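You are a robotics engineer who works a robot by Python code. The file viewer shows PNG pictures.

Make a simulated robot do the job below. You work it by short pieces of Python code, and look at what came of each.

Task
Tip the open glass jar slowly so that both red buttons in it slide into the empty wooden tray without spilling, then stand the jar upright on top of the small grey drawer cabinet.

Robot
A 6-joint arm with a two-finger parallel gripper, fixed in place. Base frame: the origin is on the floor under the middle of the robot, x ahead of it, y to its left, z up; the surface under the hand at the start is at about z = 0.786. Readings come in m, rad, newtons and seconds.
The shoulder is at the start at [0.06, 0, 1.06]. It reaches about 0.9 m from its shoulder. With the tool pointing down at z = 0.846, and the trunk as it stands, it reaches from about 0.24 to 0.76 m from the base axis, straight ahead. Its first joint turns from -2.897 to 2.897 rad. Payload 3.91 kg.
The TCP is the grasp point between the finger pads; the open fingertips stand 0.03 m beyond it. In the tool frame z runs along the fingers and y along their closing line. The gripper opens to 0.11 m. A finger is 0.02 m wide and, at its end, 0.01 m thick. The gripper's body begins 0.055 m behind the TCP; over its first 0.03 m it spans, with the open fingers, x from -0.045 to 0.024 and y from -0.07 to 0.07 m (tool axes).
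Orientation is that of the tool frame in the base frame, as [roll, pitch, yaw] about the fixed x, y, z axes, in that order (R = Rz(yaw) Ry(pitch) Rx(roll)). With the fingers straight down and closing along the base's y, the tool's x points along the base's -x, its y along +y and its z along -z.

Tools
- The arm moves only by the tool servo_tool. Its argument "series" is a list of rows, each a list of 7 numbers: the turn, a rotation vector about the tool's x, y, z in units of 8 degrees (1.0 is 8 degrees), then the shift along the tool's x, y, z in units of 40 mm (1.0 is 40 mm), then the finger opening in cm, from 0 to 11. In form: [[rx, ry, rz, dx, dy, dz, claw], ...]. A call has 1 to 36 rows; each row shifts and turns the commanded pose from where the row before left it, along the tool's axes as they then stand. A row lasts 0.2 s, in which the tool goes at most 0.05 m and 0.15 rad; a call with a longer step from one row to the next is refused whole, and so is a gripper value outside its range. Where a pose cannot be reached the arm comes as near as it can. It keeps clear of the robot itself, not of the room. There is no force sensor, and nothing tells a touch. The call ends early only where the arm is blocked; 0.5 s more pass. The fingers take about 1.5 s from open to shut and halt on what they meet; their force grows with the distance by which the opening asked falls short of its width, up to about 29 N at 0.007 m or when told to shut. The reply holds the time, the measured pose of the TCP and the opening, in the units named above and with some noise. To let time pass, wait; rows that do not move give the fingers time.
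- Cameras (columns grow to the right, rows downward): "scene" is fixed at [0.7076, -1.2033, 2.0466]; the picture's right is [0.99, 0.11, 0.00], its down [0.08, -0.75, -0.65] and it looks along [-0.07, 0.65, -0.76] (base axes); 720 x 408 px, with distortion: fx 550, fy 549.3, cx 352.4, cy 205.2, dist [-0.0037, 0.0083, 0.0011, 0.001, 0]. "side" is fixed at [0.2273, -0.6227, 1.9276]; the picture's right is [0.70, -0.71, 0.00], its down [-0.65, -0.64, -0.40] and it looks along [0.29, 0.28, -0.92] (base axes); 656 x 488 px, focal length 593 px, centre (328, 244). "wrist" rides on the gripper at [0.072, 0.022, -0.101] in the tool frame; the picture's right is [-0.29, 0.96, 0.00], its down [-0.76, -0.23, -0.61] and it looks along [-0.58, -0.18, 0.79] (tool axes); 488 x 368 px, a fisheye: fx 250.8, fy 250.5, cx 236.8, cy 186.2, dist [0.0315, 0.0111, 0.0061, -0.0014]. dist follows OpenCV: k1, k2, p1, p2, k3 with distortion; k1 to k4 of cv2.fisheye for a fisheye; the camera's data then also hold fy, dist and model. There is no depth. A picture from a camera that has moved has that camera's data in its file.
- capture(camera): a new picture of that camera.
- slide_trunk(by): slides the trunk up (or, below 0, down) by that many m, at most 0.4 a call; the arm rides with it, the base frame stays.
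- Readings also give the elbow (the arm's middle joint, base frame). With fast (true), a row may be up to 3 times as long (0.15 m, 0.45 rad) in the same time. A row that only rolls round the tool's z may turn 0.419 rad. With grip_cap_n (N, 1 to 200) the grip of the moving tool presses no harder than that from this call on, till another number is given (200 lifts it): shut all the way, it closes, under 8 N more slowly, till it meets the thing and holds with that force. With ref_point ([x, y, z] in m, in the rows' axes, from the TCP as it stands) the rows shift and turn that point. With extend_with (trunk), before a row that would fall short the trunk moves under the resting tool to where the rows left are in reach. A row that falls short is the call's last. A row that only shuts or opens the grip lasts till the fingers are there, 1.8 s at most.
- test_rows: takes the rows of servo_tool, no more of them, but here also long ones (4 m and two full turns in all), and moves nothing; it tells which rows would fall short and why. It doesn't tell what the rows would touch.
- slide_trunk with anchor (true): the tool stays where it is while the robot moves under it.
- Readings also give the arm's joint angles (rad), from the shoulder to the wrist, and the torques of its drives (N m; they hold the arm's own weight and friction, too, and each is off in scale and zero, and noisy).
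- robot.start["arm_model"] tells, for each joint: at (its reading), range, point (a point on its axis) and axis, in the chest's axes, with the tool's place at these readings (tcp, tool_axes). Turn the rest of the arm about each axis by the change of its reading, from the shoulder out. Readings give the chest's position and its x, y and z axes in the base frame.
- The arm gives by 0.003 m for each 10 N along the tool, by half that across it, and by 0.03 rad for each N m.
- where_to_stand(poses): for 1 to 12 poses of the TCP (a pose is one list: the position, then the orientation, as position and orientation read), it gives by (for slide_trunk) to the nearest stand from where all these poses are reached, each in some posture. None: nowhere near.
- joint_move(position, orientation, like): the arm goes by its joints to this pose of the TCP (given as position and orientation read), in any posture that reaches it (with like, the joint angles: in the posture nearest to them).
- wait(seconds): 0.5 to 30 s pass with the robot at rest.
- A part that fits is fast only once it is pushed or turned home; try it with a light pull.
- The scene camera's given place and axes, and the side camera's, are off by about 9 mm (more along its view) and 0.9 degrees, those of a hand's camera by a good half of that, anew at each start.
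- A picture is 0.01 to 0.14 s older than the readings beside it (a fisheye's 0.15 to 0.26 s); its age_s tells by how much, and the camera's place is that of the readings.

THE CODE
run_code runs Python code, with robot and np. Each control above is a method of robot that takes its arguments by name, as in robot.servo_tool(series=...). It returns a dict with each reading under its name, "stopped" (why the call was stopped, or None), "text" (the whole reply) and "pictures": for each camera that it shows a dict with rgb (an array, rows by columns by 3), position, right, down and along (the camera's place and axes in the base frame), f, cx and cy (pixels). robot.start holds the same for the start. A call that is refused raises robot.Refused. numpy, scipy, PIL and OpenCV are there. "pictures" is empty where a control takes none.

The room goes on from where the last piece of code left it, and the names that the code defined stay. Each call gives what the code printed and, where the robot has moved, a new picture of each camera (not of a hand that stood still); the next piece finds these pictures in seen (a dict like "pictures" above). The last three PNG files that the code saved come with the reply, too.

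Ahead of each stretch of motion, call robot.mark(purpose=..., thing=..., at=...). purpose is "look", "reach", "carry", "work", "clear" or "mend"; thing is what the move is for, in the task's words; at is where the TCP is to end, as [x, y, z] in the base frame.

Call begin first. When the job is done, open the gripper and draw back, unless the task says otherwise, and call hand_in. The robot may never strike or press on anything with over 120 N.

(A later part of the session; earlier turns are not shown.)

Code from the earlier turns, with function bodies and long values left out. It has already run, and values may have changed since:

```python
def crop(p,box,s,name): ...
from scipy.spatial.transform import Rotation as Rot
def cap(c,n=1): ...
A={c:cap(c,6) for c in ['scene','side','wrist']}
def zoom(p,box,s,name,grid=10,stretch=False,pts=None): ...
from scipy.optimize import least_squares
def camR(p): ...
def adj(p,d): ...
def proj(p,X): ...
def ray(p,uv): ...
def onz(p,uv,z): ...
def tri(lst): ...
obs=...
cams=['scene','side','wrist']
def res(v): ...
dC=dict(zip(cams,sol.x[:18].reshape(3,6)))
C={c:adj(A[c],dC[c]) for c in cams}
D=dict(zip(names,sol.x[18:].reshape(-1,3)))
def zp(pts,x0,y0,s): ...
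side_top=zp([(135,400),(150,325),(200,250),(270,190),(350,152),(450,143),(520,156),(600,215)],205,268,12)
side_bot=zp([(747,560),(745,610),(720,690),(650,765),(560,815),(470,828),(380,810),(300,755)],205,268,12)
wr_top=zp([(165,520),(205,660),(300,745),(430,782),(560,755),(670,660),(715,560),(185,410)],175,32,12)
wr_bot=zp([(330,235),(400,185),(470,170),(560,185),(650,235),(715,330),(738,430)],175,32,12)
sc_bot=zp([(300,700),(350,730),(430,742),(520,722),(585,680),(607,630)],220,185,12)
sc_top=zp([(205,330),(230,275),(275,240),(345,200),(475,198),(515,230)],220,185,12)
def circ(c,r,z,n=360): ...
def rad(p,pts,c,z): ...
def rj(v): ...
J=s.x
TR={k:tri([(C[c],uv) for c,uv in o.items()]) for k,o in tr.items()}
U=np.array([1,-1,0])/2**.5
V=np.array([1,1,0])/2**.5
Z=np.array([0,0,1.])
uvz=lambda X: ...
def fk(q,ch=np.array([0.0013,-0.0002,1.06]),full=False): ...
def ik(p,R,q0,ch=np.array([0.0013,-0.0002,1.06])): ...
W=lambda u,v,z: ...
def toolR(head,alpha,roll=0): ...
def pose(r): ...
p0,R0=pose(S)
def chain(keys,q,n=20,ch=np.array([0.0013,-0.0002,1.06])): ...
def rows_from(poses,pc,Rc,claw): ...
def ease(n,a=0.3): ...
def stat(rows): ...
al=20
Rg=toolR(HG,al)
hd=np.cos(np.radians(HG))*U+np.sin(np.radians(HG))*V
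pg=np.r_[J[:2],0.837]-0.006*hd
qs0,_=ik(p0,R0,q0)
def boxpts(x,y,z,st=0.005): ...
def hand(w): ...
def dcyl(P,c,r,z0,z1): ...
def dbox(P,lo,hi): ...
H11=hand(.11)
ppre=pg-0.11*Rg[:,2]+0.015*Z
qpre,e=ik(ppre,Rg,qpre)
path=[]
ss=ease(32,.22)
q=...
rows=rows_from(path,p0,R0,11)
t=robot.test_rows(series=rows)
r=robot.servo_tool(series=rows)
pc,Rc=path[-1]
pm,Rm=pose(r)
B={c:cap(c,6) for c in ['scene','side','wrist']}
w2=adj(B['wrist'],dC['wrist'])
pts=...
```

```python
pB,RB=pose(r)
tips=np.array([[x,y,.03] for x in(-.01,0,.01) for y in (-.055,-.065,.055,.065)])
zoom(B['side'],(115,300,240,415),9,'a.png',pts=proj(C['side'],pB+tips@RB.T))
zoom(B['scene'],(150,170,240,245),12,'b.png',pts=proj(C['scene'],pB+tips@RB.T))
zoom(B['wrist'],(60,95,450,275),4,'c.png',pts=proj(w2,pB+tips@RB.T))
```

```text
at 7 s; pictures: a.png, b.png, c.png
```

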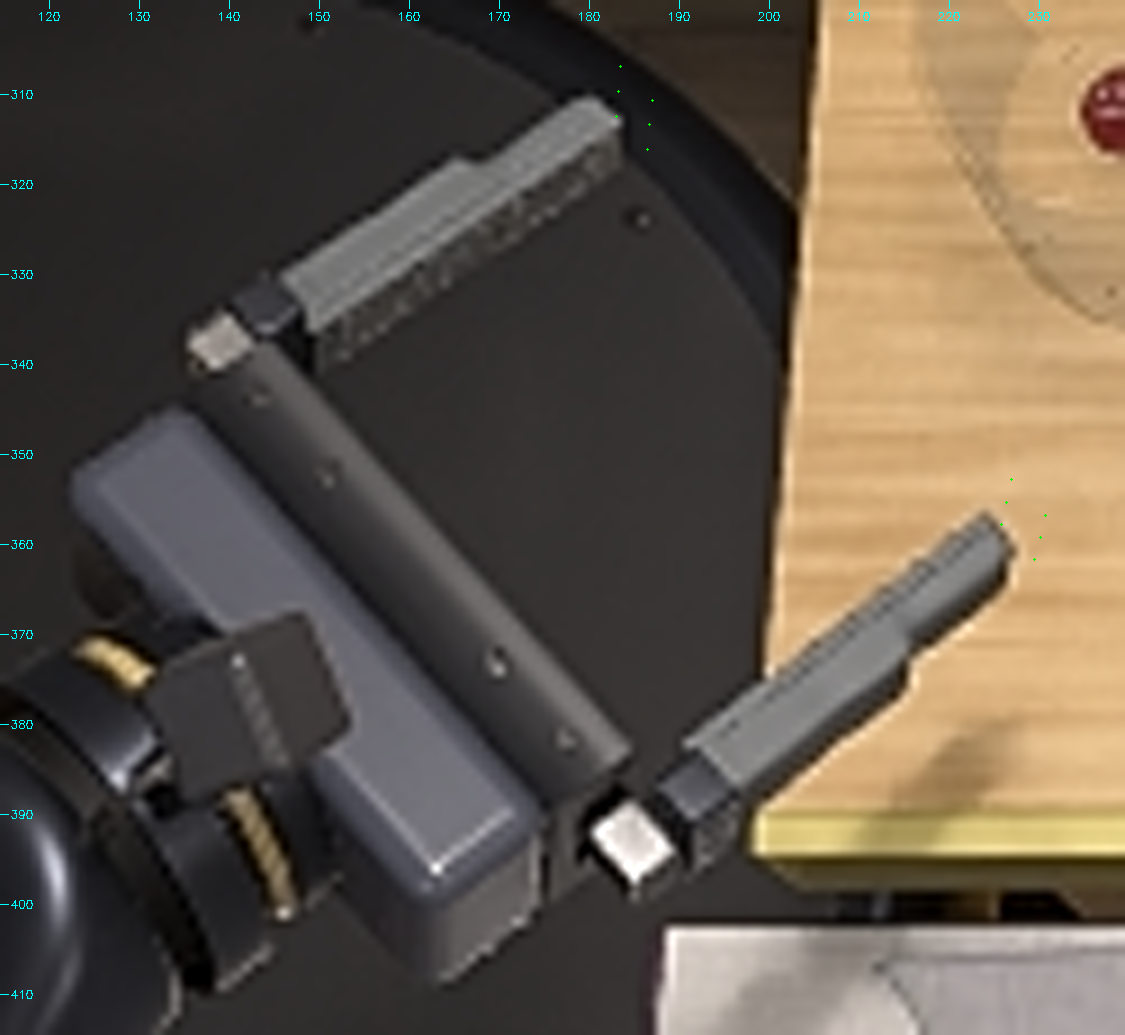

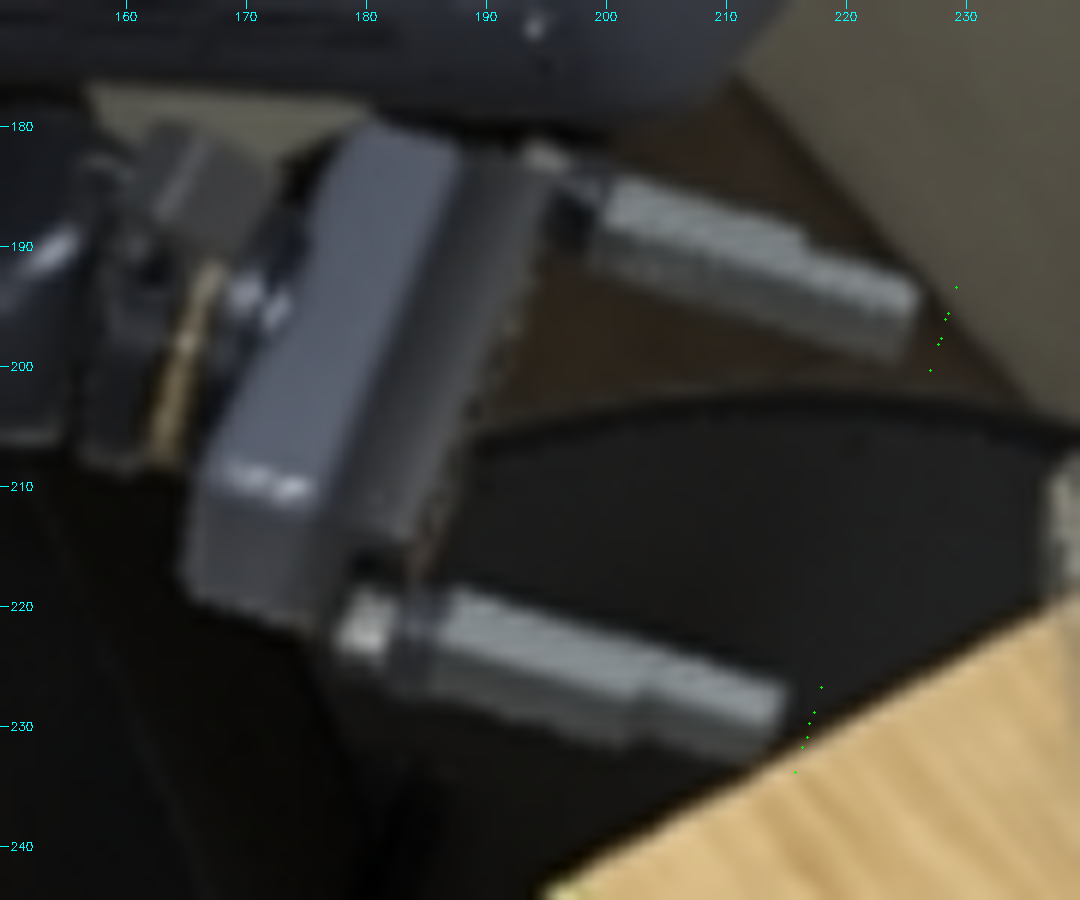

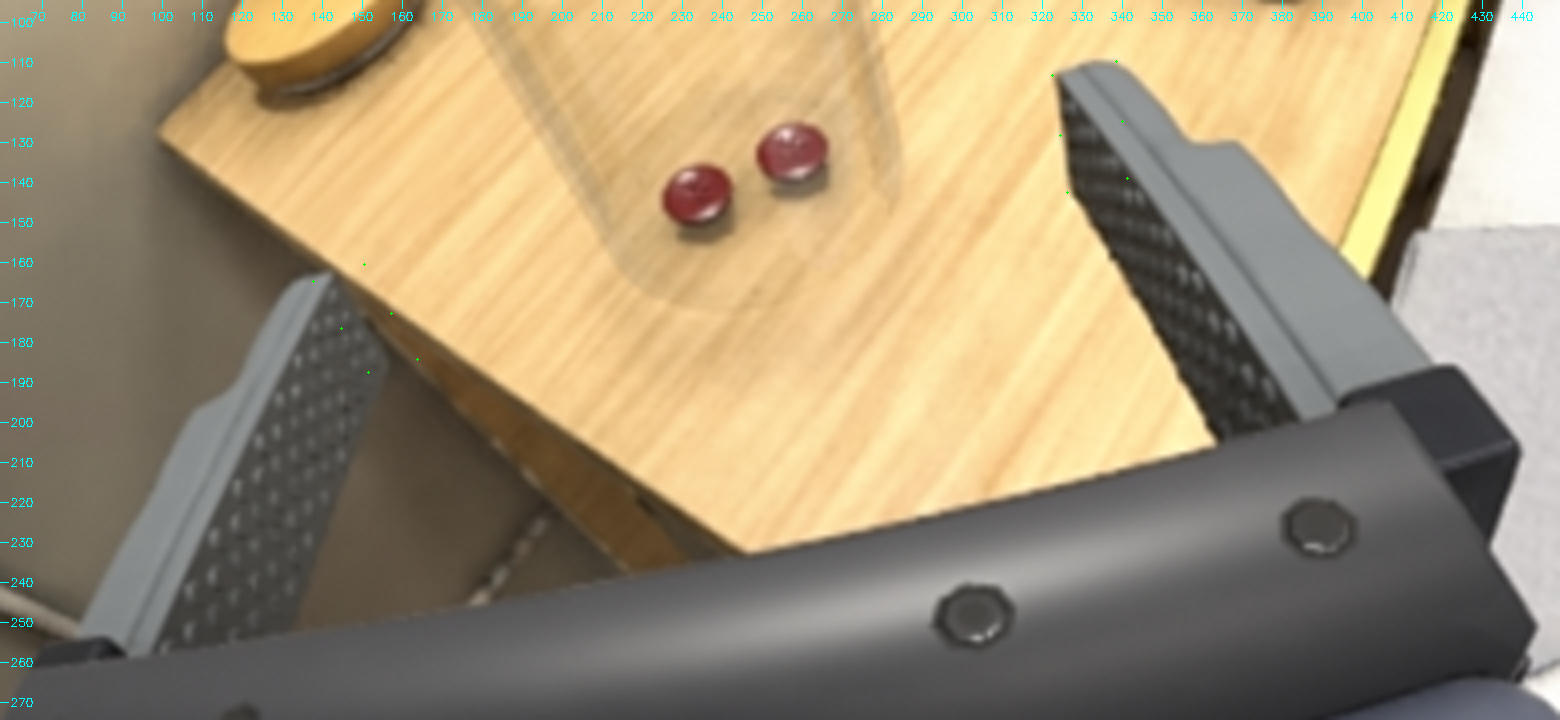

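```python
for n,uv in dict(tBL=(99,127.5),cTL=(241,36.25),cBL=(304.5,42.25),cBR=(330.75,9.5),lid=(139.5,92.25),b1=(233.8,143.2),b2=(257.5,132.5)).items(): obs[n]['w2']=uv
views={'scene':(A['scene'],'scene'),'side':(A['side'],'side'),'wrist':(A['wrist'],'wrist'),'w2':(B['wrist'],'wrist')}
tp=lambda x,y: pB+RB@np.array([x,y,.03])
known=[('w2',tp(.01,.055),zp([(1055,73)],60,95,4)[0],1.),('w2',tp(-.01,.055),zp([(1070,192)],60,95,4)[0],1.),
('w2',tp(.01,-.055),zp([(331,272)],60,95,4)[0],1.),('w2',tp(-.01,-.055),zp([(390,360)],60,95,4)[0],1.),
('side',tp(.01,-.055),zp([(622,122)],115,300,9)[0],.7),('side',tp(-.01,-.055),zp([(622,165)],115,300,9)[0],.7),('side',tp(.01,.055),zp([(988,511)],115,300,9)[0],.7),
('scene',tp(.01,-.055),zp([(915,315)],150,170,12)[0],.7),('scene',tp(-.01,-.055),zp([(900,366)],150,170,12)[0],.7),('scene',tp(.01,.055),zp([(790,684)],150,170,12)[0],.7)]
def bundle():
    global C,D,dC
    names=list(obs); wv=[k for k in views if views[k][1]=='wrist']; nw=len(wv)
    def mk(v):
        d=dict(zip(cams,v[:18].reshape(3,6))); e=dict(zip(wv,v[18:18+6*nw].reshape(nw,6)))
        return d,e,{k:adj(p,d[c]+e.get(k,0)) for k,(p,c) in views.items()},dict(zip(names,v[18+6*nw:].reshape(-1,3)))
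    def res(v):
        d,e,C,D=mk(v); r=[]
        for n in names:
            for c,uv in obs[n].items(): r+=list((proj(C[c],D[n])[0]-uv)/0.5)
        for c,X,uv,sg in known: r+=list((proj(C[c],X)[0]-uv)/sg)
        for c,s in zip(cams,[1,1,.55]): r+=list(d[c][:3]/(np.array([.005,.005,.009])*s))+list(d[c][3:]/(0.009*s))
        for k in wv: r+=list(e[k][:3]/.0007)+list(e[k][3:]/.002)
        tz=[D[n][2]-(0.001 if n[0]=='c' else 0) for n in ['tBL','tFL','cTL','cBL','cBR','cTR','kBFL','kBFR']]
        r+=list((np.array(tz)-np.mean(tz))/.001)+[(np.mean(tz)-.786)/.004]
        r+=[(D['kTFL'][2]-D['kTFR'][2])/.001,(D['kTFL'][2]-D['kTBR'][2])/.001,(D['sBL'][2]-D['sFL'][2])/.001]
        r+=list((D['kTFL']-D['kBFL'])[:2]/.001)+list((D['kTFR']-D['kBFR'])[:2]/.001)
        return np.array(r)
    X0=[D[n] if n in D else tri([(adj(views[c][0],dC[views[c][1]]),uv) for c,uv in obs[n].items()]) for n in names]
    sol=least_squares(res,np.r_[np.concatenate([dC[c] for c in cams]),np.zeros(6*nw),np.ravel(X0)],loss='soft_l1',x_scale=.01)
    dC,e,C,D=mk(sol.x); print(dC,e,sol.cost)
    for n in names: print(n,D[n],uvz(D[n]),'maxres %.1f'%max(np.abs(proj(C[c],D[n])[0]-uv).max() for c,uv in obs[n].items()))
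    print([(c,np.round(proj(C[c],X)[0]-uv,1)) for c,X,uv,sg in known])
bundle()
ZT=np.mean([D[n][2] for n in ['tBL','tFL','kBFL','kBFR']]); print('table',ZT)
w2_sideL=zp([(140,470),(230,610),(300,720),(365,830)],150,15,6); w2_sideR=zp([(725,290),(760,440),(790,590),(812,700)],150,15,6)
w2_bot=zp([(410,900),(470,935),(550,947),(640,930)],150,15,6); w2_top=zp([(112,410),(660,160),(697,185),(500,132),(240,232)],150,15,6)
def axd(p,pts,c):
    o=[]
    for q in pts:
        d=ray(p,q)[:2]; d/=np.linalg.norm(d); e=c-p['position'][:2]; o.append(abs(d[0]*e[1]-d[1]*e[0]))
    return np.array(o)
def rj(v):
    c=v[:2]; rb,rt,h,rm=v[2:6]; zt=ZT+h; zb=ZT+.003
    return np.r_[rad(C['side'],side_top,c,zt)-rt,rad(C['side'],side_bot,c,zb)-rb,rad(C['wrist'],wr_top,c,zt)-rt,rad(C['wrist'],wr_bot,c,zb)-rb,rad(C['scene'],sc_bot,c,zb)-rb,rad(C['scene'],sc_top,c,zt)-rt,
      rad(C['w2'],w2_bot,c,zb)-rb,rad(C['w2'],w2_top,c,zt)-rt,axd(C['w2'],w2_sideL,c)-rm,axd(C['w2'],w2_sideR,c)-rm]*1000
s=least_squares(rj,[.332,-.275,.042,.042,.1,.042],loss='soft_l1'); print(s.x, np.round(s.fun,1)); J=s.x
pts=np.r_[circ(J,J[2],ZT+.003,90),circ(J,J[3],ZT+J[4],90)]
zoom(B['wrist'],(150,15,310,185),6,'a.png',stretch=True,pts=proj(C['w2'],pts))
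```

```text
{'scene': array([ 0.002 , -0.0021,  0.0167, -0.002 ,  0.0051,  0.0012]), 'side': array([ 0.0007,  0.0025,  0.0053, -0.0136, -0.0081, -0.0042]), 'wrist': array([ 0.0031, -0.0012,  0.0041, -0.0126, -0.0022,  0.0042])} {'wrist': array([ 0.0001,  0.0001, -0.    , -0.0003,  0.    ,  0.0006]), 'w2': array([ 0.0001, -0.0002,  0.0001, -0.0005, -0.0004, -0.0001])} 20.202283577320898
tBL [ 0.4726 -0.0247  0.7859] [0.3516 0.3167 0.7859] maxres 0.7
tFL [ 0.1745 -0.3223  0.786 ] [ 0.3513 -0.1045  0.786 ] maxres 0.4
cTL [ 0.6014 -0.2958  0.7873] [0.6345 0.2161 0.7873] maxres 0.1
cBL [ 0.5183 -0.3896  0.7875] [0.642  0.091  0.7875] maxres 0.2
cBR [ 0.6325 -0.4803  0.7866] [0.7869 0.1076 0.7866] maxres 0.4
cTR [ 0.7149 -0.3876  0.787 ] [0.7796 0.2314 0.787 ] maxres 0.2
lid [ 0.4878 -0.1219  0.808 ] [0.4311 0.2587 0.808 ] maxres 0.4
b1 [ 0.3367 -0.2594  0.7938] [0.4215 0.0546 0.7938] maxres 0.2
b2 [ 0.3427 -0.2864  0.7939] [0.4448 0.0398 0.7939] maxres 0.3
kTFL [ 0.6576 -0.4724  0.9922] [0.7991 0.131  0.9922] maxres 0.3
kTFR [ 0.8665 -0.6823  0.9924] [1.0952 0.1302 0.9924] maxres 0.6
kTBR [ 0.9925 -0.5569  0.992 ] [1.0957 0.308  0.992 ] maxres 1.0
kBFL [ 0.6578 -0.4728  0.7864] [0.7994 0.1308 0.7864] maxres 0.7
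kBFR [ 0.8667 -0.6823  0.7864] [1.0953 0.1304 0.7864] maxres 0.7
sBL [ 0.6839 -0.2334  1.2549] [0.6486 0.3186 1.2549] maxres 0.2
sFL [ 0.5714 -0.3454  1.2547] [0.6483 0.1598 1.2547] maxres 0.2
black [ 0.6384 -0.3463  1.3134] [0.6962 0.2066 1.3134] maxres 0.1
white [ 0.6564 -0.381   1.3134] [0.7336 0.1948 1.3134] maxres 0.1
grey [ 0.7142 -0.3843  1.3132] [0.7767 0.2333 1.3132] maxres 0.0
red [ 0.7746 -0.4469  1.3134] [0.8637 0.2318 1.3134] maxres 0.1
green [ 0.8051 -0.4652  1.3134] [0.8983 0.2404 1.3134] maxres 0.1
brown [ 0.8179 -0.5041  1.3133] [0.9348 0.2219 1.3133] maxres 0.1
[('w2', array([-0.7, -1. ])), ('w2', array([-0.4, -0. ])), ('w2', array([ 0.7, -0.7])), ('w2', array([0.4, 1.5])), ('side', array([0.2, 0.3])), ('side', array([-0.3,  0.9])), ('side', array([-0.2, -0.4])), ('scene', array([-0.1, -0. ])), ('scene', array([-0.1, -0. ])), ('scene', array([-0.1,  0.1]))]
table 0.7861939047414971
[ 0.3398 -0.2729  0.0411  0.0402  0.104   0.0414] [ 0.8  1.   0.  -0.2  0.3  0.4  1.  -0.1  0.4  0.6  1.  -0.   0.2  0.4  0.8  1.  -1.  -0.7 -1.2 -1.3 -1.5 -1.4 -0.3 -0.5 -1.  -0.1 -0.4 -1.3 -1.1 -0.5  2.1
  0.2 -0.3 -0.7 -0.   1.4 -0.5  0.2  0.4 -1.   1.6  3.1  0.1 -0.1 -0.1 -0.1 -0.4  1.4 -0.2  1.4  0.2 -0.9  0.5 -0.3 -0.9 -0.9  0.3  0.5  0.2  0.2]
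at 7 s; pictures: a.png
```

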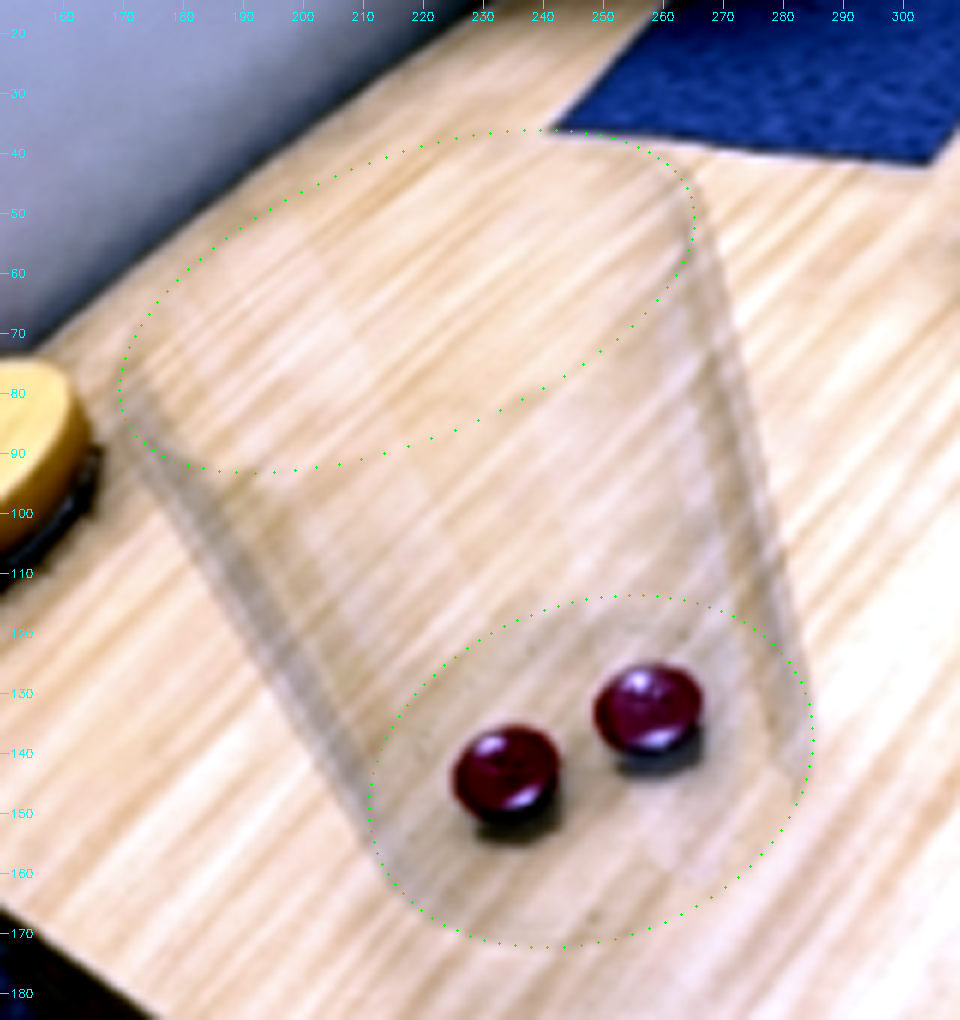

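```python
E=[('w2','ad',zp([(935,151),(1050,108),(1180,73)],90,0,4)),('w2','cd',zp([(1220,76),(1330,133),(1432,195)],90,0,4)),
('side','ab',zp([(758,628),(615,865)],190,185,5)),('side','bc',zp([(622,905),(930,1085)],190,185,5)),('side','cd',zp([(970,1078),(1108,825)],190,185,5)),('side','ad',zp([(1097,790),(795,619)],190,185,5)),
('scene','ab',zp([(420,661),(670,629)],185,170,6)),('scene','ad',zp([(692,650),(720,910)],185,170,6)),('scene','bc',zp([(402,690),(412,950)],185,170,6))]
def rt(v):
    c=v[:2]; L=np.array([np.cos(v[2]),np.sin(v[2])]); Wd=np.array([-L[1],L[0]]); o=[]
    for cam,e,P in E:
        for q in P:
            X=onz(C[cam],q,v[5])[:2]-c
            o.append({'ab':-X@L-v[3],'cd':X@L-v[3],'ad':X@Wd-v[4],'bc':-X@Wd-v[4]}[e])
    return np.array(o)*1000
s=least_squares(rt,[.444,-.49,np.radians(-75),.077,.065,.805]); T=s.x; print(T,np.degrees(T[2])+45,np.round(s.fun,1))
TC=np.r_[T[:2],0]; TL=np.array([np.cos(T[2]),np.sin(T[2]),0]); TW=np.array([-TL[1],TL[0],0]); ZR=T[5]; print(uvz(TC))
def dtray(P):
    a=np.abs((P-TC)@TL); b=np.abs((P-TC)@TW)
    e=np.maximum(a-(T[3]-.004),b-(T[4]-.004)); eo=np.hypot(np.maximum(a-(T[3]-.004),0),np.maximum(b-(T[4]-.004),0))
    dh=np.maximum(np.where(e>0,eo,-e)-.004,0)
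    return np.minimum(np.hypot(dh,np.maximum(P[:,2]-ZR-.001,0)),P[:,2]-np.where(e<0,ZT+.006,ZT))
pg=np.r_[J[:2],0.835]-0.005*hd
print('grasp clearance jar',dcyl(pg+H11@Rg.T,J,.0414,ZT,ZT+J[4]).min(),'table',(pg+H11@Rg.T)[:,2].min()-ZT)
ja=Rg.T@Z; jb=Rg.T@(np.r_[J[:2],ZT]-pg); JH=J[4]; JR=.0414
def jarpts():
    P=np.concatenate([circ(J,JR,z,48) for z in np.linspace(ZT,ZT+JH,12)]); return (P-pg)@Rg
JP=jarpts(); H8=hand(.082)
def lip(R):
    a=R@ja; dn=-Z+a*a[2]; n=np.linalg.norm(dn); dn=dn/n if n>1e-6 else -R[:,1]
    return R@(jb+ja*JH)+JR*dn
for ph in range(0,181,10):
    R=toolR(25,al,-ph); a=R@ja; l=lip(R)
    print(ph,'tilt %.0f'%np.degrees(np.arccos(np.clip(a[2],-1,1))),'dir %.0f'%np.degrees(np.arctan2(a@V,a@U)),'lip',uvz(l),'jarlow %.3f'%(JP@R.T)[:,2].min(),'handlow %.3f'%(H8@R.T)[:,2].min())
```

```text
[ 0.4444 -0.489  -1.3153  0.0757  0.0645  0.8053] -30.36104227646456 [-0.9  3.   0.9 -0.7  0.  -1.   0.9  1.4  1.1  0.9  0.4  1.3 -1.1  0.  -1.4 -0.9 -1.1 -0.9 -0.9 -1. ]
[ 0.6601 -0.0315  0.    ]
grasp clearance jar 0.0070746107034089165 table 0.025331035206048735
0 tilt 0 dir -172 lip [-0.013   0.0396  0.0552] jarlow -0.049 handlow -0.023
10 tilt 9 dir 117 lip [-0.018   0.0469  0.0477] jarlow -0.055 handlow -0.034
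20 tilt 19 dir 118 lip [-0.0229  0.0527  0.0389] jarlow -0.060 handlow -0.043
30 tilt 28 dir 120 lip [-0.0274  0.0569  0.0289] jarlow -0.063 handlow -0.051
40 tilt 37 dir 122 lip [-0.0314  0.0594  0.0182] jarlow -0.064 handlow -0.056
50 tilt 47 dir 124 lip [-0.0346  0.06    0.0071] jarlow -0.064 handlow -0.059
60 tilt 56 dir 126 lip [-0.037   0.059  -0.0043] jarlow -0.062 handlow -0.059
70 tilt 65 dir 128 lip [-0.0385  0.0563 -0.0155] jarlow -0.059 handlow -0.059
80 tilt 74 dir 131 lip [-0.0389  0.052  -0.0263] jarlow -0.054 handlow -0.060
90 tilt 83 dir 134 lip [-0.0381  0.0464 -0.0363] jarlow -0.048 handlow -0.059
100 tilt 92 dir 137 lip [-0.0362  0.0398 -0.0453] jarlow -0.045 handlow -0.060
110 tilt 101 dir 141 lip [-0.0331  0.0326 -0.0531] jarlow -0.053 handlow -0.059
120 tilt 109 dir 146 lip [-0.0289  0.025  -0.0595] jarlow -0.059 handlow -0.057
130 tilt 117 dir 151 lip [-0.0238  0.0176 -0.0645] jarlow -0.064 handlow -0.054
140 tilt 124 dir 158 lip [-0.0179  0.0111 -0.0681] jarlow -0.068 handlow -0.049
150 tilt 130 dir 167 lip [-0.0117  0.0059 -0.0703] jarlow -0.070 handlow -0.050
160 tilt 135 dir 178 lip [-0.006   0.0025 -0.0715] jarlow -0.071 handlow -0.057
170 tilt 139 dir -169 lip [-0.0018  0.0009 -0.072 ] jarlow -0.072 handlow -0.061
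180 tilt 140 dir -155 lip [ 0.      0.     -0.0721] jarlow -0.072 handlow -0.062
at 7 s; pictures: none, as the robot has not moved
```

```python
def now(n=5):
    rs=[robot.capture(camera='scene') for i in range(n)]
    P=np.array([x['position'] for x in rs]); Rm=Rot.from_euler('xyz',[x['orientation'] for x in rs]).mean().as_matrix()
    return P.mean(0),Rm,P.std(0)
pm,Rm,sd=now(); print(pm,sd,pB,pc)
path=[(pm+(pg-pm)*s,Rg) for s in ease(10,.4)]
print('min clearance',min(dcyl(p+H11@R.T,J,.0414,ZT,ZT+JH).min() for p,R in path))
rows=rows_from(path,pm,Rc,11); stat(rows)
robot.mark(purpose="reach",thing="open glass jar",at=[float(x) for x in pg])
r=robot.servo_tool(series=rows); print(r['text'])
pc,Rc=path[-1]; pm,Rm,sd=now(); print('err',pm-pc,Rot.from_matrix(Rc.T@Rm).as_rotvec())
w3=adj(cap('wrist',4),dC['wrist'])
pts=np.r_[circ(J,J[2],ZT+.003,90),circ(J,J[3],ZT+J[4],90),[D['b1'],D['b2']]]
zoom(w3,(60,0,460,300),3,'a.png',pts=proj(w3,pts),grid=20)
```

```text
Traceback (most recent call last):
  File "code15", line 6, in <module>
    pm,Rm,sd=now(); print(pm,sd,pB,pc)
             ~~~^^
  File "code15", line 4, in now
    P=np.array([x['position'] for x in rs]); Rm=Rot.from_euler('xyz',[x['orientation'] for x in rs]).mean().as_matrix()
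                ~^^^^^^^^^^^^
KeyError: 'position'
at 7 s; pictures: none, as the robot has not moved
```

```python
print([robot.capture(camera='wrist')['pictures']['wrist']['position'] for i in range(3)])
pm=pB
path=[(pm+(pg-pm)*s,Rg) for s in ease(10,.4)]
print('min clearance',min(dcyl(p+H11@R.T,J,.0414,ZT,ZT+JH).min() for p,R in path))
rows=rows_from(path,pm,Rc,11); stat(rows)
robot.mark(purpose="reach",thing="open glass jar",at=[float(x) for x in pg])
r=robot.servo_tool(series=rows); print(r['text'])
pc,Rc=path[-1]; pm,Rm=pose(r); print('err',pm-pc,Rot.from_matrix(Rc.T@Rm).as_rotvec())
w3=adj(cap('wrist',4),dC['wrist'])
pts=np.r_[circ(J,J[2],ZT+.003,90),circ(J,J[3],ZT+J[4],90),[D['b1'],D['b2']]]
zoom(w3,(60,0,460,300),3,'a.png',pts=proj(w3,pts),grid=20)
```

```text
[array([ 0.1525, -0.297 ,  0.9902]), array([ 0.1525, -0.297 ,  0.9902]), array([ 0.1525, -0.297 ,  0.9902])]
min clearance 0.0070746107034089165
10 rows; max turn 0.000 rad, max shift 0.019 m
time: 9.5
position: [0.3334, -0.2731, 0.8349]
orientation: [3.139, -1.225, 0.007]
gripper_width: 0.1101
joint angles: [1.285, 1.138, 0.0, 2.012, 1.859, 1.227, -0.01]
joint torques: [0.58, -16.4, 0.0, 1.44, 0.02, 0.9, -0.1]
elbow: [0.1508, -0.3044, 1.2402]
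joints allow a turn about the tool's z of: [2.967, -2.967]
trunk travel left (down, up): [-0.5, 0.09]
chest position: [0.0001, -0.0014, 1.0591]
chest axes: [[1.0, 0.0, -0.0001], [0.0, 1.0, 0.0006], [0.0001, -0.0006, 1.0]]
err [-0.0014 -0.0002 -0.0001] [ 0.004   0.0033 -0.0024]
at 10 s; pictures: scene, wrist, side, a.png
```

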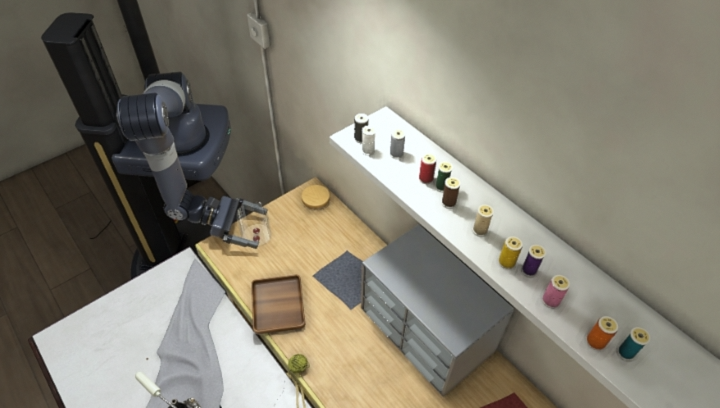

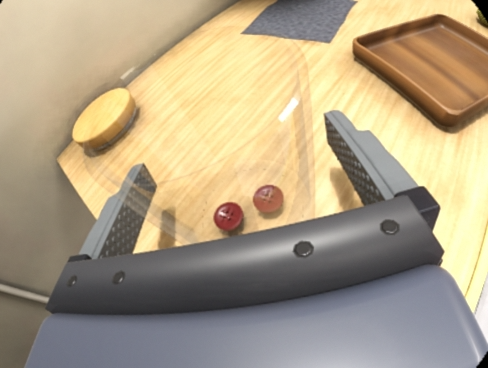

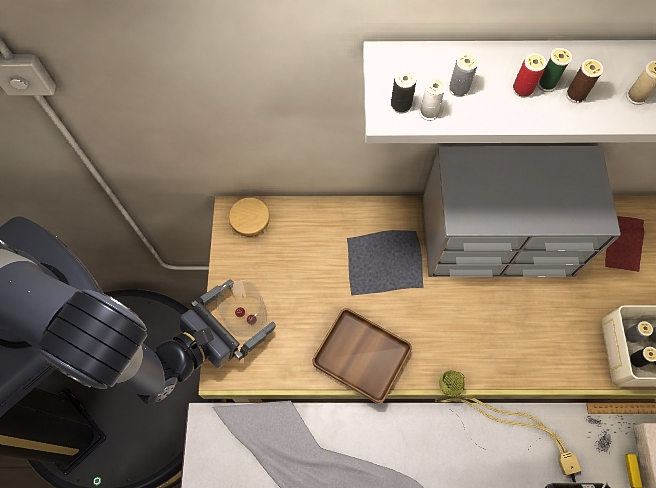

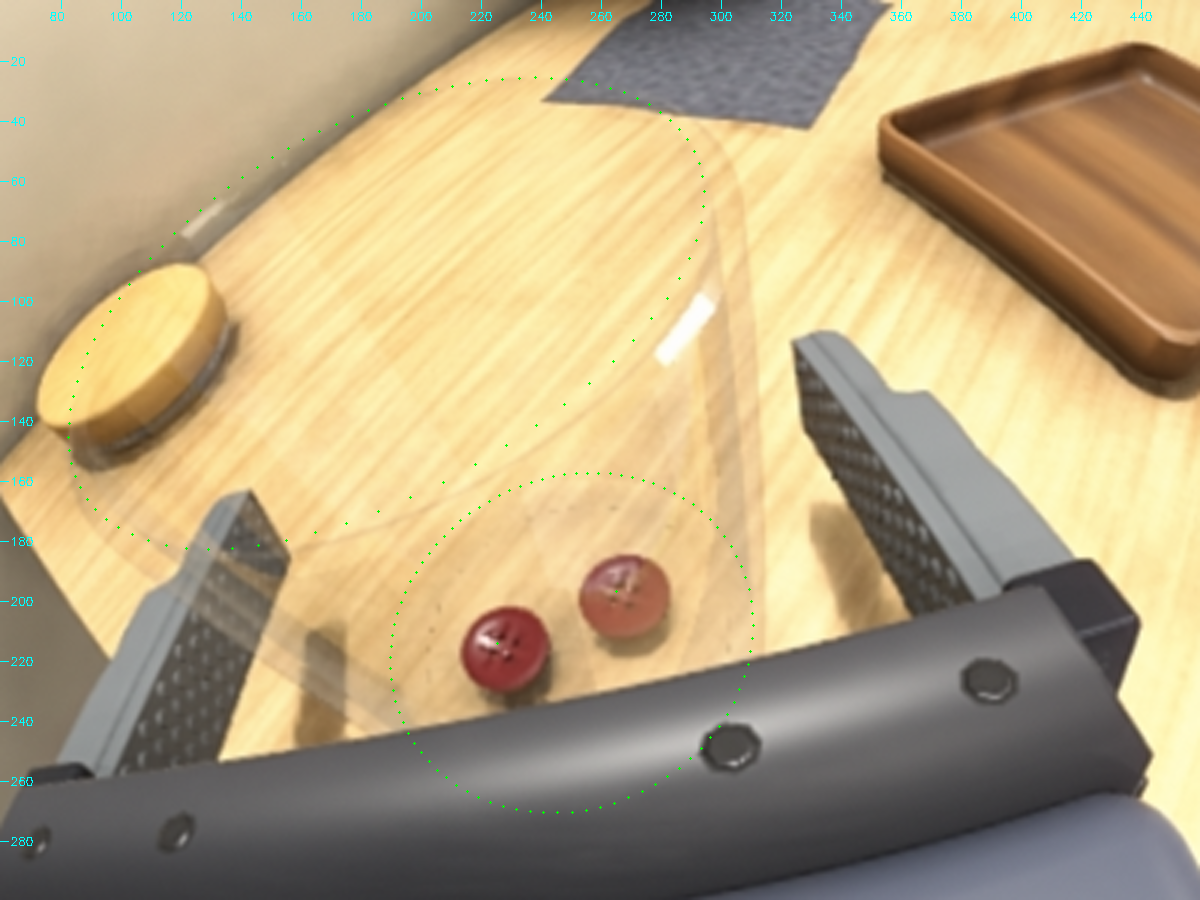

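```python
r=robot.servo_tool(series=[[0,0,0,0,0,0,0]]); print(r['text'])
pG,RG_=pose(r); print('err',pG-pc,Rot.from_matrix(Rc.T@RG_).as_rotvec())
G=cap('wrist',6); w3=adj(G,dC['wrist'])
zoom(G,(60,0,360,260),4,'a.png',grid=20,stretch=True)
zoom(cap('side',3),(170,260,300,380),7,'b.png')
```

```text
time: 10.7
position: [0.3335, -0.2734, 0.835]
orientation: [3.141, -1.225, 0.0]
gripper_width: 0.0826
joint angles: [1.283, 1.138, 0.0, 2.012, 1.859, 1.227, -0.009]
joint torques: [0.24, -15.16, -0.05, 2.15, -0.35, 0.63, -0.06]
elbow: [0.1508, -0.3044, 1.2402]
joints allow a turn about the tool's z of: [2.967, -2.967]
trunk travel left (down, up): [-0.5, 0.09]
chest position: [0.0001, -0.0015, 1.0592]
chest axes: [[1.0, -0.0001, -0.0001], [0.0001, 1.0, 0.0007], [0.0001, -0.0007, 1.0]]
err [-0.0013 -0.0005  0.    ] [-0.0006  0.0033  0.    ]
at 11 s; pictures: scene, wrist, side, a.png, b.png
```

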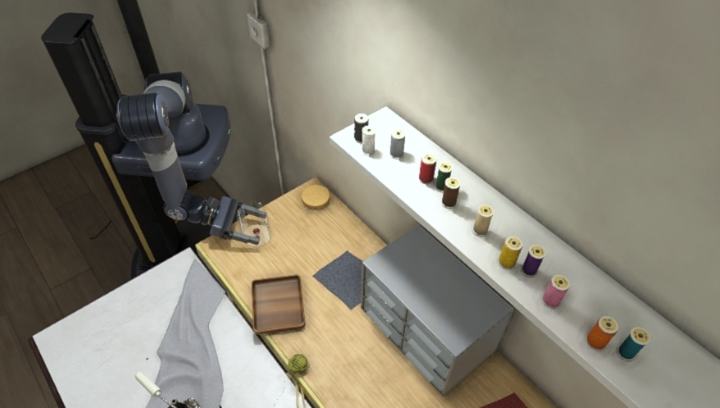

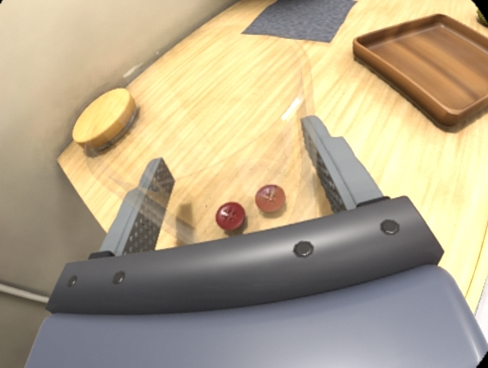

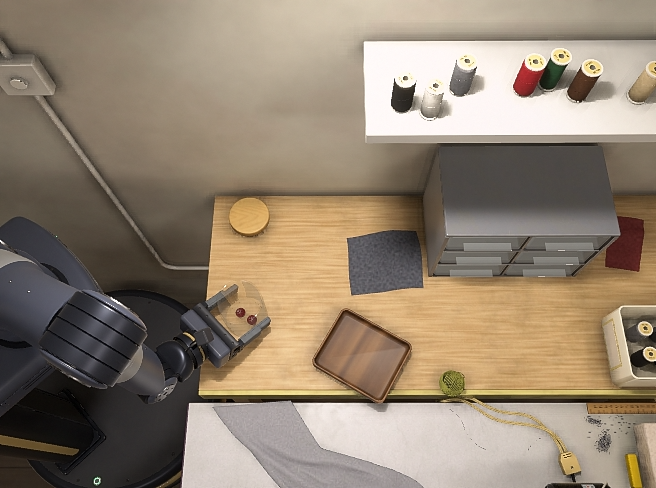

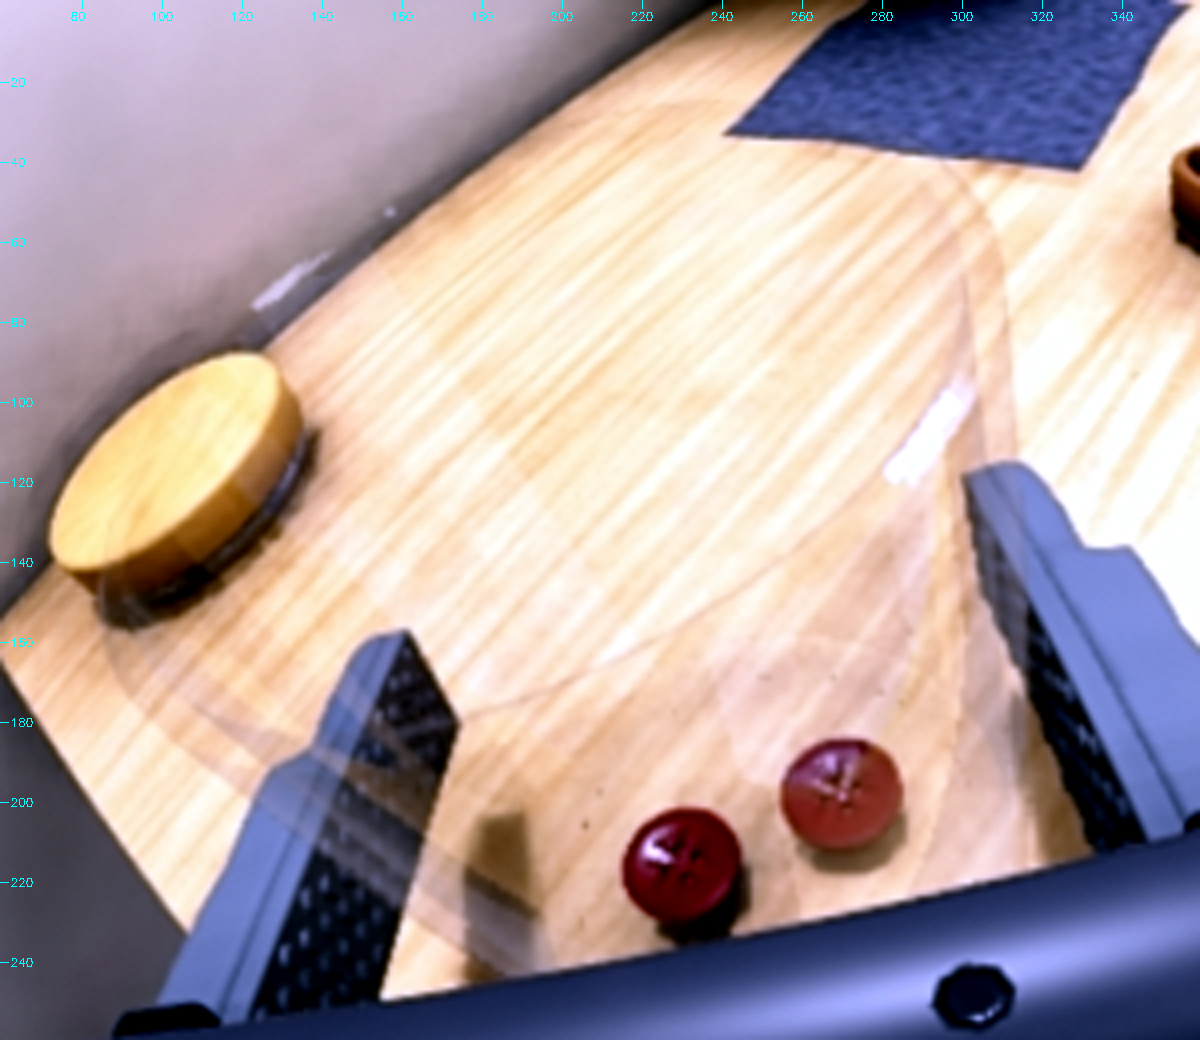

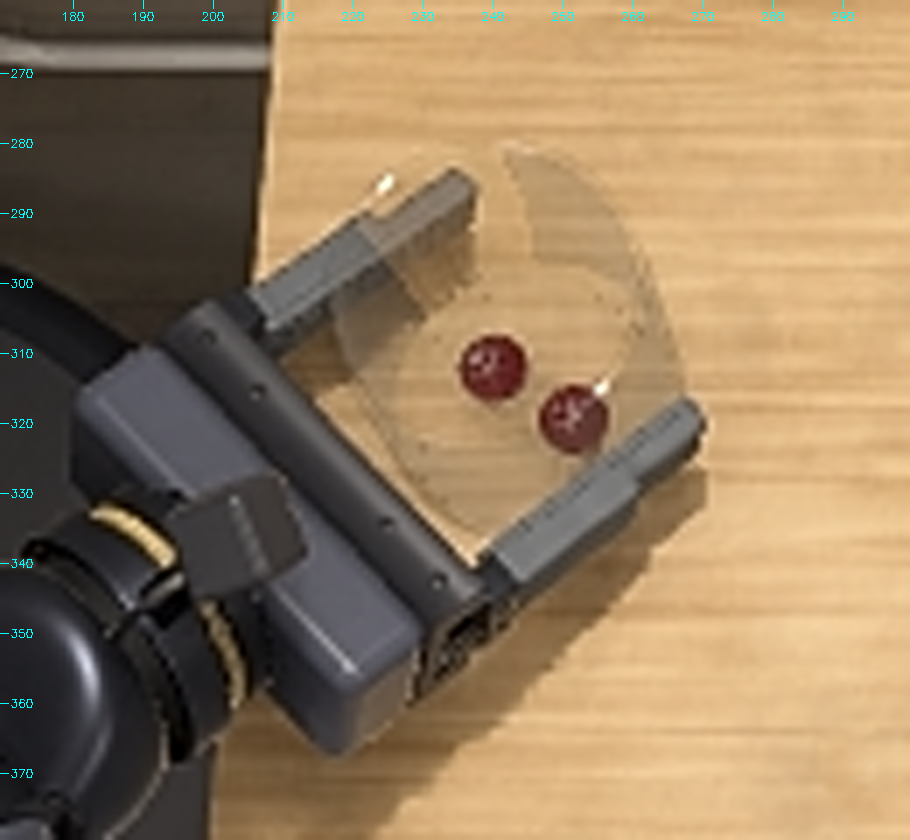

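```python
Jg=np.array([J[0],pG[1]]); JR=.042
ja=RG_.T@Z; jb=RG_.T@(np.r_[Jg,ZT]-pG)
JP=(np.concatenate([circ(Jg,JR,z,48) for z in np.linspace(ZT,ZT+JH,12)])-pG)@RG_
H8=hand(.083); yarn=W(.828,-.087,.81)
def clr(p,R,H=None,jar=True):
    Ph=p+(H8 if H is None else H)@R.T; P=np.r_[Ph,p+JP@R.T] if jar else Ph
    return dict(tray=dtray(P).min(),yarn=np.linalg.norm(P-yarn,axis=1).min()-.027,cab=dbox(P,(.799,.118,.78),(1.096,.31,.9922)).min(),
      cabH=dbox(Ph,(.799,.118,.78),(1.096,.31,.9922)).min(),shelf=dbox(P,(.648,.16,1.233),(2,.32,1.33)).min())
f3=lambda d:{k:round(float(v),3) for k,v in d.items()}
LT=TC+0.018*TL
def pourpose(ph):
    R=toolR(25,al,-ph); l=lip(toolR(25,al,-max(ph,100)))
    z=np.interp(ph,[0,40,95,120,135,150,180],[.890,.887,.8755,.8735,.8785,.8825,.885])
    p=np.r_[(LT-l)[:2],z]
    return p,R
for ph in list(range(0,181,10)):
    p,R=pourpose(ph); print(ph,uvz(p),'lip',uvz(p+lip(R)),f3(clr(p,R)))
def bez(P,s):
    P=[np.array(x,float) for x in P]
    while len(P)>1: P=[a+(b-a)*s for a,b in zip(P[:-1],P[1:])]
    return P[0]
sm=lambda x:(lambda y:y*y*(3-2*y))(np.clip(x,0,1))
pe,Re=pourpose(0)
path=[]
for s in ease(20,.3):
    p=bez([pG,pG+.075*Z,pG+(pe-pG)*.45+.045*Z,pe],s); path.append((p,toolR(45-20*sm((s-.08)/.92),al)))
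for p,R in path: print(uvz(p),f3(clr(p,R)))
rows=rows_from(path,pG,Rc,0); stat(rows)
tp_=[pourpose(x) for x in range(20,161,20)]
print(robot.test_rows(series=rows+rows_from(tp_,*path[-1],0))['text'])
```

```text
0 [ 0.7108 -0.0814  0.89  ] lip [ 0.7557 -0.0633  0.9451] {'tray': 0.035, 'yarn': 0.05, 'cab': 0.161, 'cabH': 0.161, 'shelf': 0.343}
10 [ 0.7108 -0.0814  0.8892] lip [ 0.6945 -0.0329  0.9368] {'tray': 0.029, 'yarn': 0.048, 'cab': 0.163, 'cabH': 0.163, 'shelf': 0.333}
20 [ 0.7108 -0.0814  0.8885] lip [ 0.6892 -0.0272  0.9271] {'tray': 0.024, 'yarn': 0.046, 'cab': 0.161, 'cabH': 0.166, 'shelf': 0.326}
30 [ 0.7108 -0.0814  0.8878] lip [ 0.6845 -0.0231  0.9163] {'tray': 0.019, 'yarn': 0.045, 'cab': 0.157, 'cabH': 0.17, 'shelf': 0.323}
40 [ 0.7108 -0.0814  0.887 ] lip [ 0.6805 -0.0207  0.9047] {'tray': 0.016, 'yarn': 0.045, 'cab': 0.155, 'cabH': 0.174, 'shelf': 0.322}
50 [ 0.7108 -0.0814  0.8849] lip [ 0.6772 -0.02    0.8913] {'tray': 0.014, 'yarn': 0.044, 'cab': 0.153, 'cabH': 0.179, 'shelf': 0.317}
60 [ 0.7108 -0.0814  0.8828] lip [ 0.6747 -0.0211  0.8778] {'tray': 0.016, 'yarn': 0.043, 'cab': 0.153, 'cabH': 0.185, 'shelf': 0.316}
70 [ 0.7108 -0.0814  0.8807] lip [ 0.6732 -0.0239  0.8643] {'tray': 0.015, 'yarn': 0.041, 'cab': 0.153, 'cabH': 0.191, 'shelf': 0.32}
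80 [ 0.7108 -0.0814  0.8786] lip [ 0.6729 -0.0283  0.8514] {'tray': 0.012, 'yarn': 0.04, 'cab': 0.154, 'cabH': 0.185, 'shelf': 0.329}
90 [ 0.7108 -0.0814  0.8765] lip [ 0.6736 -0.0339  0.8392] {'tray': 0.011, 'yarn': 0.04, 'cab': 0.156, 'cabH': 0.178, 'shelf': 0.34}
100 [ 0.7108 -0.0814  0.8751] lip [ 0.6756 -0.0406  0.8287] {'tray': 0.008, 'yarn': 0.039, 'cab': 0.159, 'cabH': 0.172, 'shelf': 0.349}
110 [ 0.7076 -0.074   0.8743] lip [ 0.6756 -0.0406  0.82  ] {'tray': 0.008, 'yarn': 0.043, 'cab': 0.159, 'cabH': 0.162, 'shelf': 0.348}
120 [ 0.7034 -0.0663  0.8735] lip [ 0.6756 -0.0406  0.8128] {'tray': 0.009, 'yarn': 0.048, 'cab': 0.153, 'cabH': 0.153, 'shelf': 0.35}
130 [ 0.6982 -0.0589  0.8768] lip [ 0.6756 -0.0406  0.8111] {'tray': 0.016, 'yarn': 0.057, 'cab': 0.148, 'cabH': 0.148, 'shelf': 0.34}
140 [ 0.6922 -0.0523  0.8798] lip [ 0.6756 -0.0406  0.8105] {'tray': 0.018, 'yarn': 0.067, 'cab': 0.146, 'cabH': 0.146, 'shelf': 0.326}
150 [ 0.6859 -0.047   0.8825] lip [ 0.6756 -0.0406  0.8109] {'tray': 0.019, 'yarn': 0.079, 'cab': 0.144, 'cabH': 0.146, 'shelf': 0.318}
160 [ 0.6801 -0.0437  0.8833] lip [ 0.6756 -0.0406  0.8106] {'tray': 0.018, 'yarn': 0.089, 'cab': 0.14, 'cabH': 0.147, 'shelf': 0.315}
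170 [ 0.6758 -0.0422  0.8842] lip [ 0.6756 -0.0406  0.8109] {'tray': 0.019, 'yarn': 0.094, 'cab': 0.138, 'cabH': 0.151, 'shelf': 0.318}
180 [ 0.674  -0.0414  0.885 ] lip [ 0.6756 -0.0406  0.8116] {'tray': 0.019, 'yarn': 0.096, 'cab': 0.136, 'cabH': 0.154, 'shelf': 0.323}
[0.4291 0.0425 0.8357] {'tray': 0.001, 'yarn': 0.332, 'cab': 0.323, 'cabH': 0.323, 'shelf': 0.396}
[0.4293 0.0424 0.8393] {'tray': 0.004, 'yarn': 0.332, 'cab': 0.323, 'cabH': 0.323, 'shelf': 0.393}
[0.4301 0.0421 0.846 ] {'tray': 0.011, 'yarn': 0.332, 'cab': 0.322, 'cabH': 0.322, 'shelf': 0.387}
[0.4328 0.0409 0.8551] {'tray': 0.02, 'yarn': 0.33, 'cab': 0.32, 'cabH': 0.32, 'shelf': 0.379}
[0.4385 0.0384 0.8652] {'tray': 0.03, 'yarn': 0.325, 'cab': 0.316, 'cabH': 0.316, 'shelf': 0.368}
[0.4477 0.0343 0.8746] {'tray': 0.039, 'yarn': 0.317, 'cab': 0.309, 'cabH': 0.309, 'shelf': 0.357}
[0.4598 0.029  0.8823] {'tray': 0.047, 'yarn': 0.305, 'cab': 0.3, 'cabH': 0.3, 'shelf': 0.347}
[0.4747 0.0225 0.8884] {'tray': 0.053, 'yarn': 0.291, 'cab': 0.29, 'cabH': 0.29, 'shelf': 0.337}
[0.4921 0.0148 0.893 ] {'tray': 0.058, 'yarn': 0.274, 'cab': 0.276, 'cabH': 0.279, 'shelf': 0.329}
[0.5119 0.0061 0.8962] {'tray': 0.049, 'yarn': 0.254, 'cab': 0.26, 'cabH': 0.267, 'shelf': 0.323}
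[ 0.5338 -0.0035  0.8981] {'tray': 0.043, 'yarn': 0.232, 'cab': 0.243, 'cabH': 0.256, 'shelf': 0.318}
[ 0.5577 -0.014   0.8989] {'tray': 0.044, 'yarn': 0.209, 'cab': 0.227, 'cabH': 0.244, 'shelf': 0.316}
[ 0.5833 -0.0253  0.8988] {'tray': 0.043, 'yarn': 0.183, 'cab': 0.211, 'cabH': 0.228, 'shelf': 0.317}
[ 0.6106 -0.0373  0.8978] {'tray': 0.043, 'yarn': 0.154, 'cab': 0.196, 'cabH': 0.208, 'shelf': 0.317}
[ 0.6388 -0.0498  0.8961] {'tray': 0.041, 'yarn': 0.124, 'cab': 0.184, 'cabH': 0.188, 'shelf': 0.321}
[ 0.6653 -0.0614  0.8941] {'tray': 0.039, 'yarn': 0.096, 'cab': 0.174, 'cabH': 0.174, 'shelf': 0.327}
[ 0.687  -0.0709  0.8922] {'tray': 0.037, 'yarn': 0.073, 'cab': 0.166, 'cabH': 0.166, 'shelf': 0.334}
[ 0.7018 -0.0775  0.8908] {'tray': 0.036, 'yarn': 0.058, 'cab': 0.162, 'cabH': 0.162, 'shelf': 0.34}
[ 0.7093 -0.0807  0.8901] {'tray': 0.035, 'yarn': 0.051, 'cab': 0.161, 'cabH': 0.161, 'shelf': 0.343}
[ 0.7108 -0.0814  0.89  ] {'tray': 0.035, 'yarn': 0.05, 'cab': 0.161, 'cabH': 0.161, 'shelf': 0.343}
20 rows; max turn 0.039 rad, max shift 0.031 m
every row is in reach
at 11 s; pictures: scene, wrist, side
```

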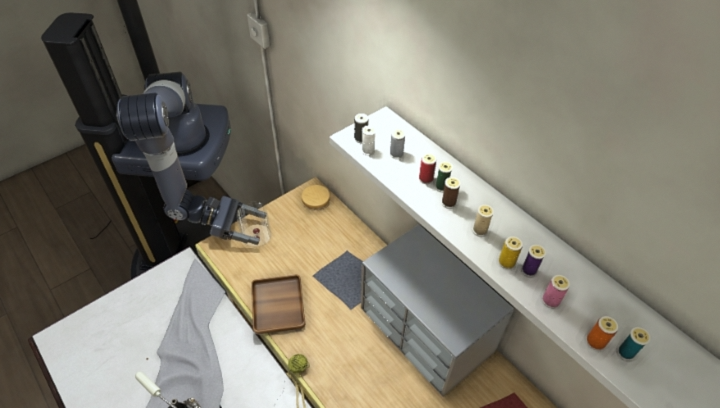

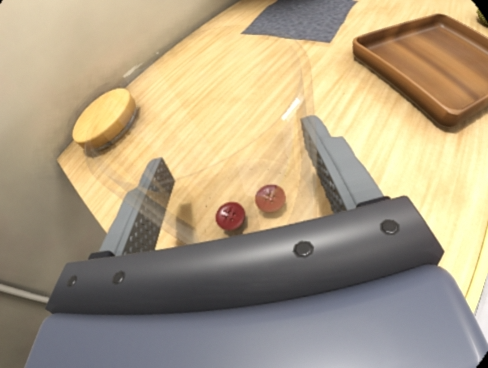

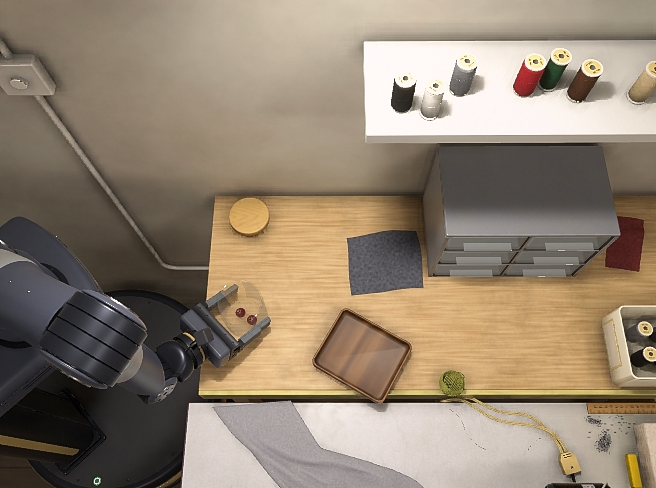

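```python
robot.mark(purpose="carry",thing="open glass jar",at=[float(x) for x in pe])
r=robot.servo_tool(series=rows); print(r['text'])
pc,Rc=path[-1]; pm,Rm=pose(r); print('err',pm-pc,Rot.from_matrix(Rc.T@Rm).as_rotvec())
def tray_outline(z=None):
    s=np.linspace(-1,1,25)[:,None]
    return np.r_[TC+s*T[3]*TL+T[4]*TW,TC+s*T[3]*TL-T[4]*TW,TC+s*T[4]*TW+T[3]*TL,TC+s*T[4]*TW-T[3]*TL]+ZR*Z
def jar_outline(p,R):
    return p+((np.r_[circ(Jg,JR,ZT+.002,60),circ(Jg,JR,ZT+JH,60)]-pG)@RG_)@R.T
def look(p,R,n=3,sb=(290,290,450,440),cb=(210,230,340,350)):
    global Wp,Sp,Cp
    pts=np.r_[tray_outline(),jar_outline(p,R)]
    Wp=adj(cap('wrist',n),dC['wrist']); Sp=adj(cap('side',n),dC['side']); Cp=adj(cap('scene',n),dC['scene'])
    zoom(Wp,(0,0,488,300),3,'a.png',pts=proj(Wp,pts),grid=20)
    zoom(Sp,sb,6,'b.png',pts=proj(Sp,pts)); zoom(Cp,cb,7,'c.png',pts=proj(Cp,pts))
look(pm,Rm)
```

```text
time: 15.1
position: [0.4447, -0.5587, 0.8972]
orientation: [-3.115, -1.23, -0.366]
gripper_width: 0.0868
joint angles: [1.182, 1.173, 0.0, 1.204, 1.876, 0.831, 0.784]
joint torques: [2.03, -12.68, -0.17, -1.83, -0.38, -2.24, -0.42]
elbow: [0.1846, -0.2986, 1.2285]
joints allow a turn about the tool's z of: [2.269, -3.665]
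trunk travel left (down, up): [-0.5, 0.09]
chest position: [-0.0006, -0.0016, 1.06]
chest axes: [[1.0, 0.0, 0.0006], [0.0, 1.0, -0.0004], [-0.0006, 0.0004, 1.0]]
err [-0.0003  0.0014  0.0072] [0.0107 0.0083 0.0056]
at 15 s; pictures: scene, wrist, side, a.png, b.png, c.png
```

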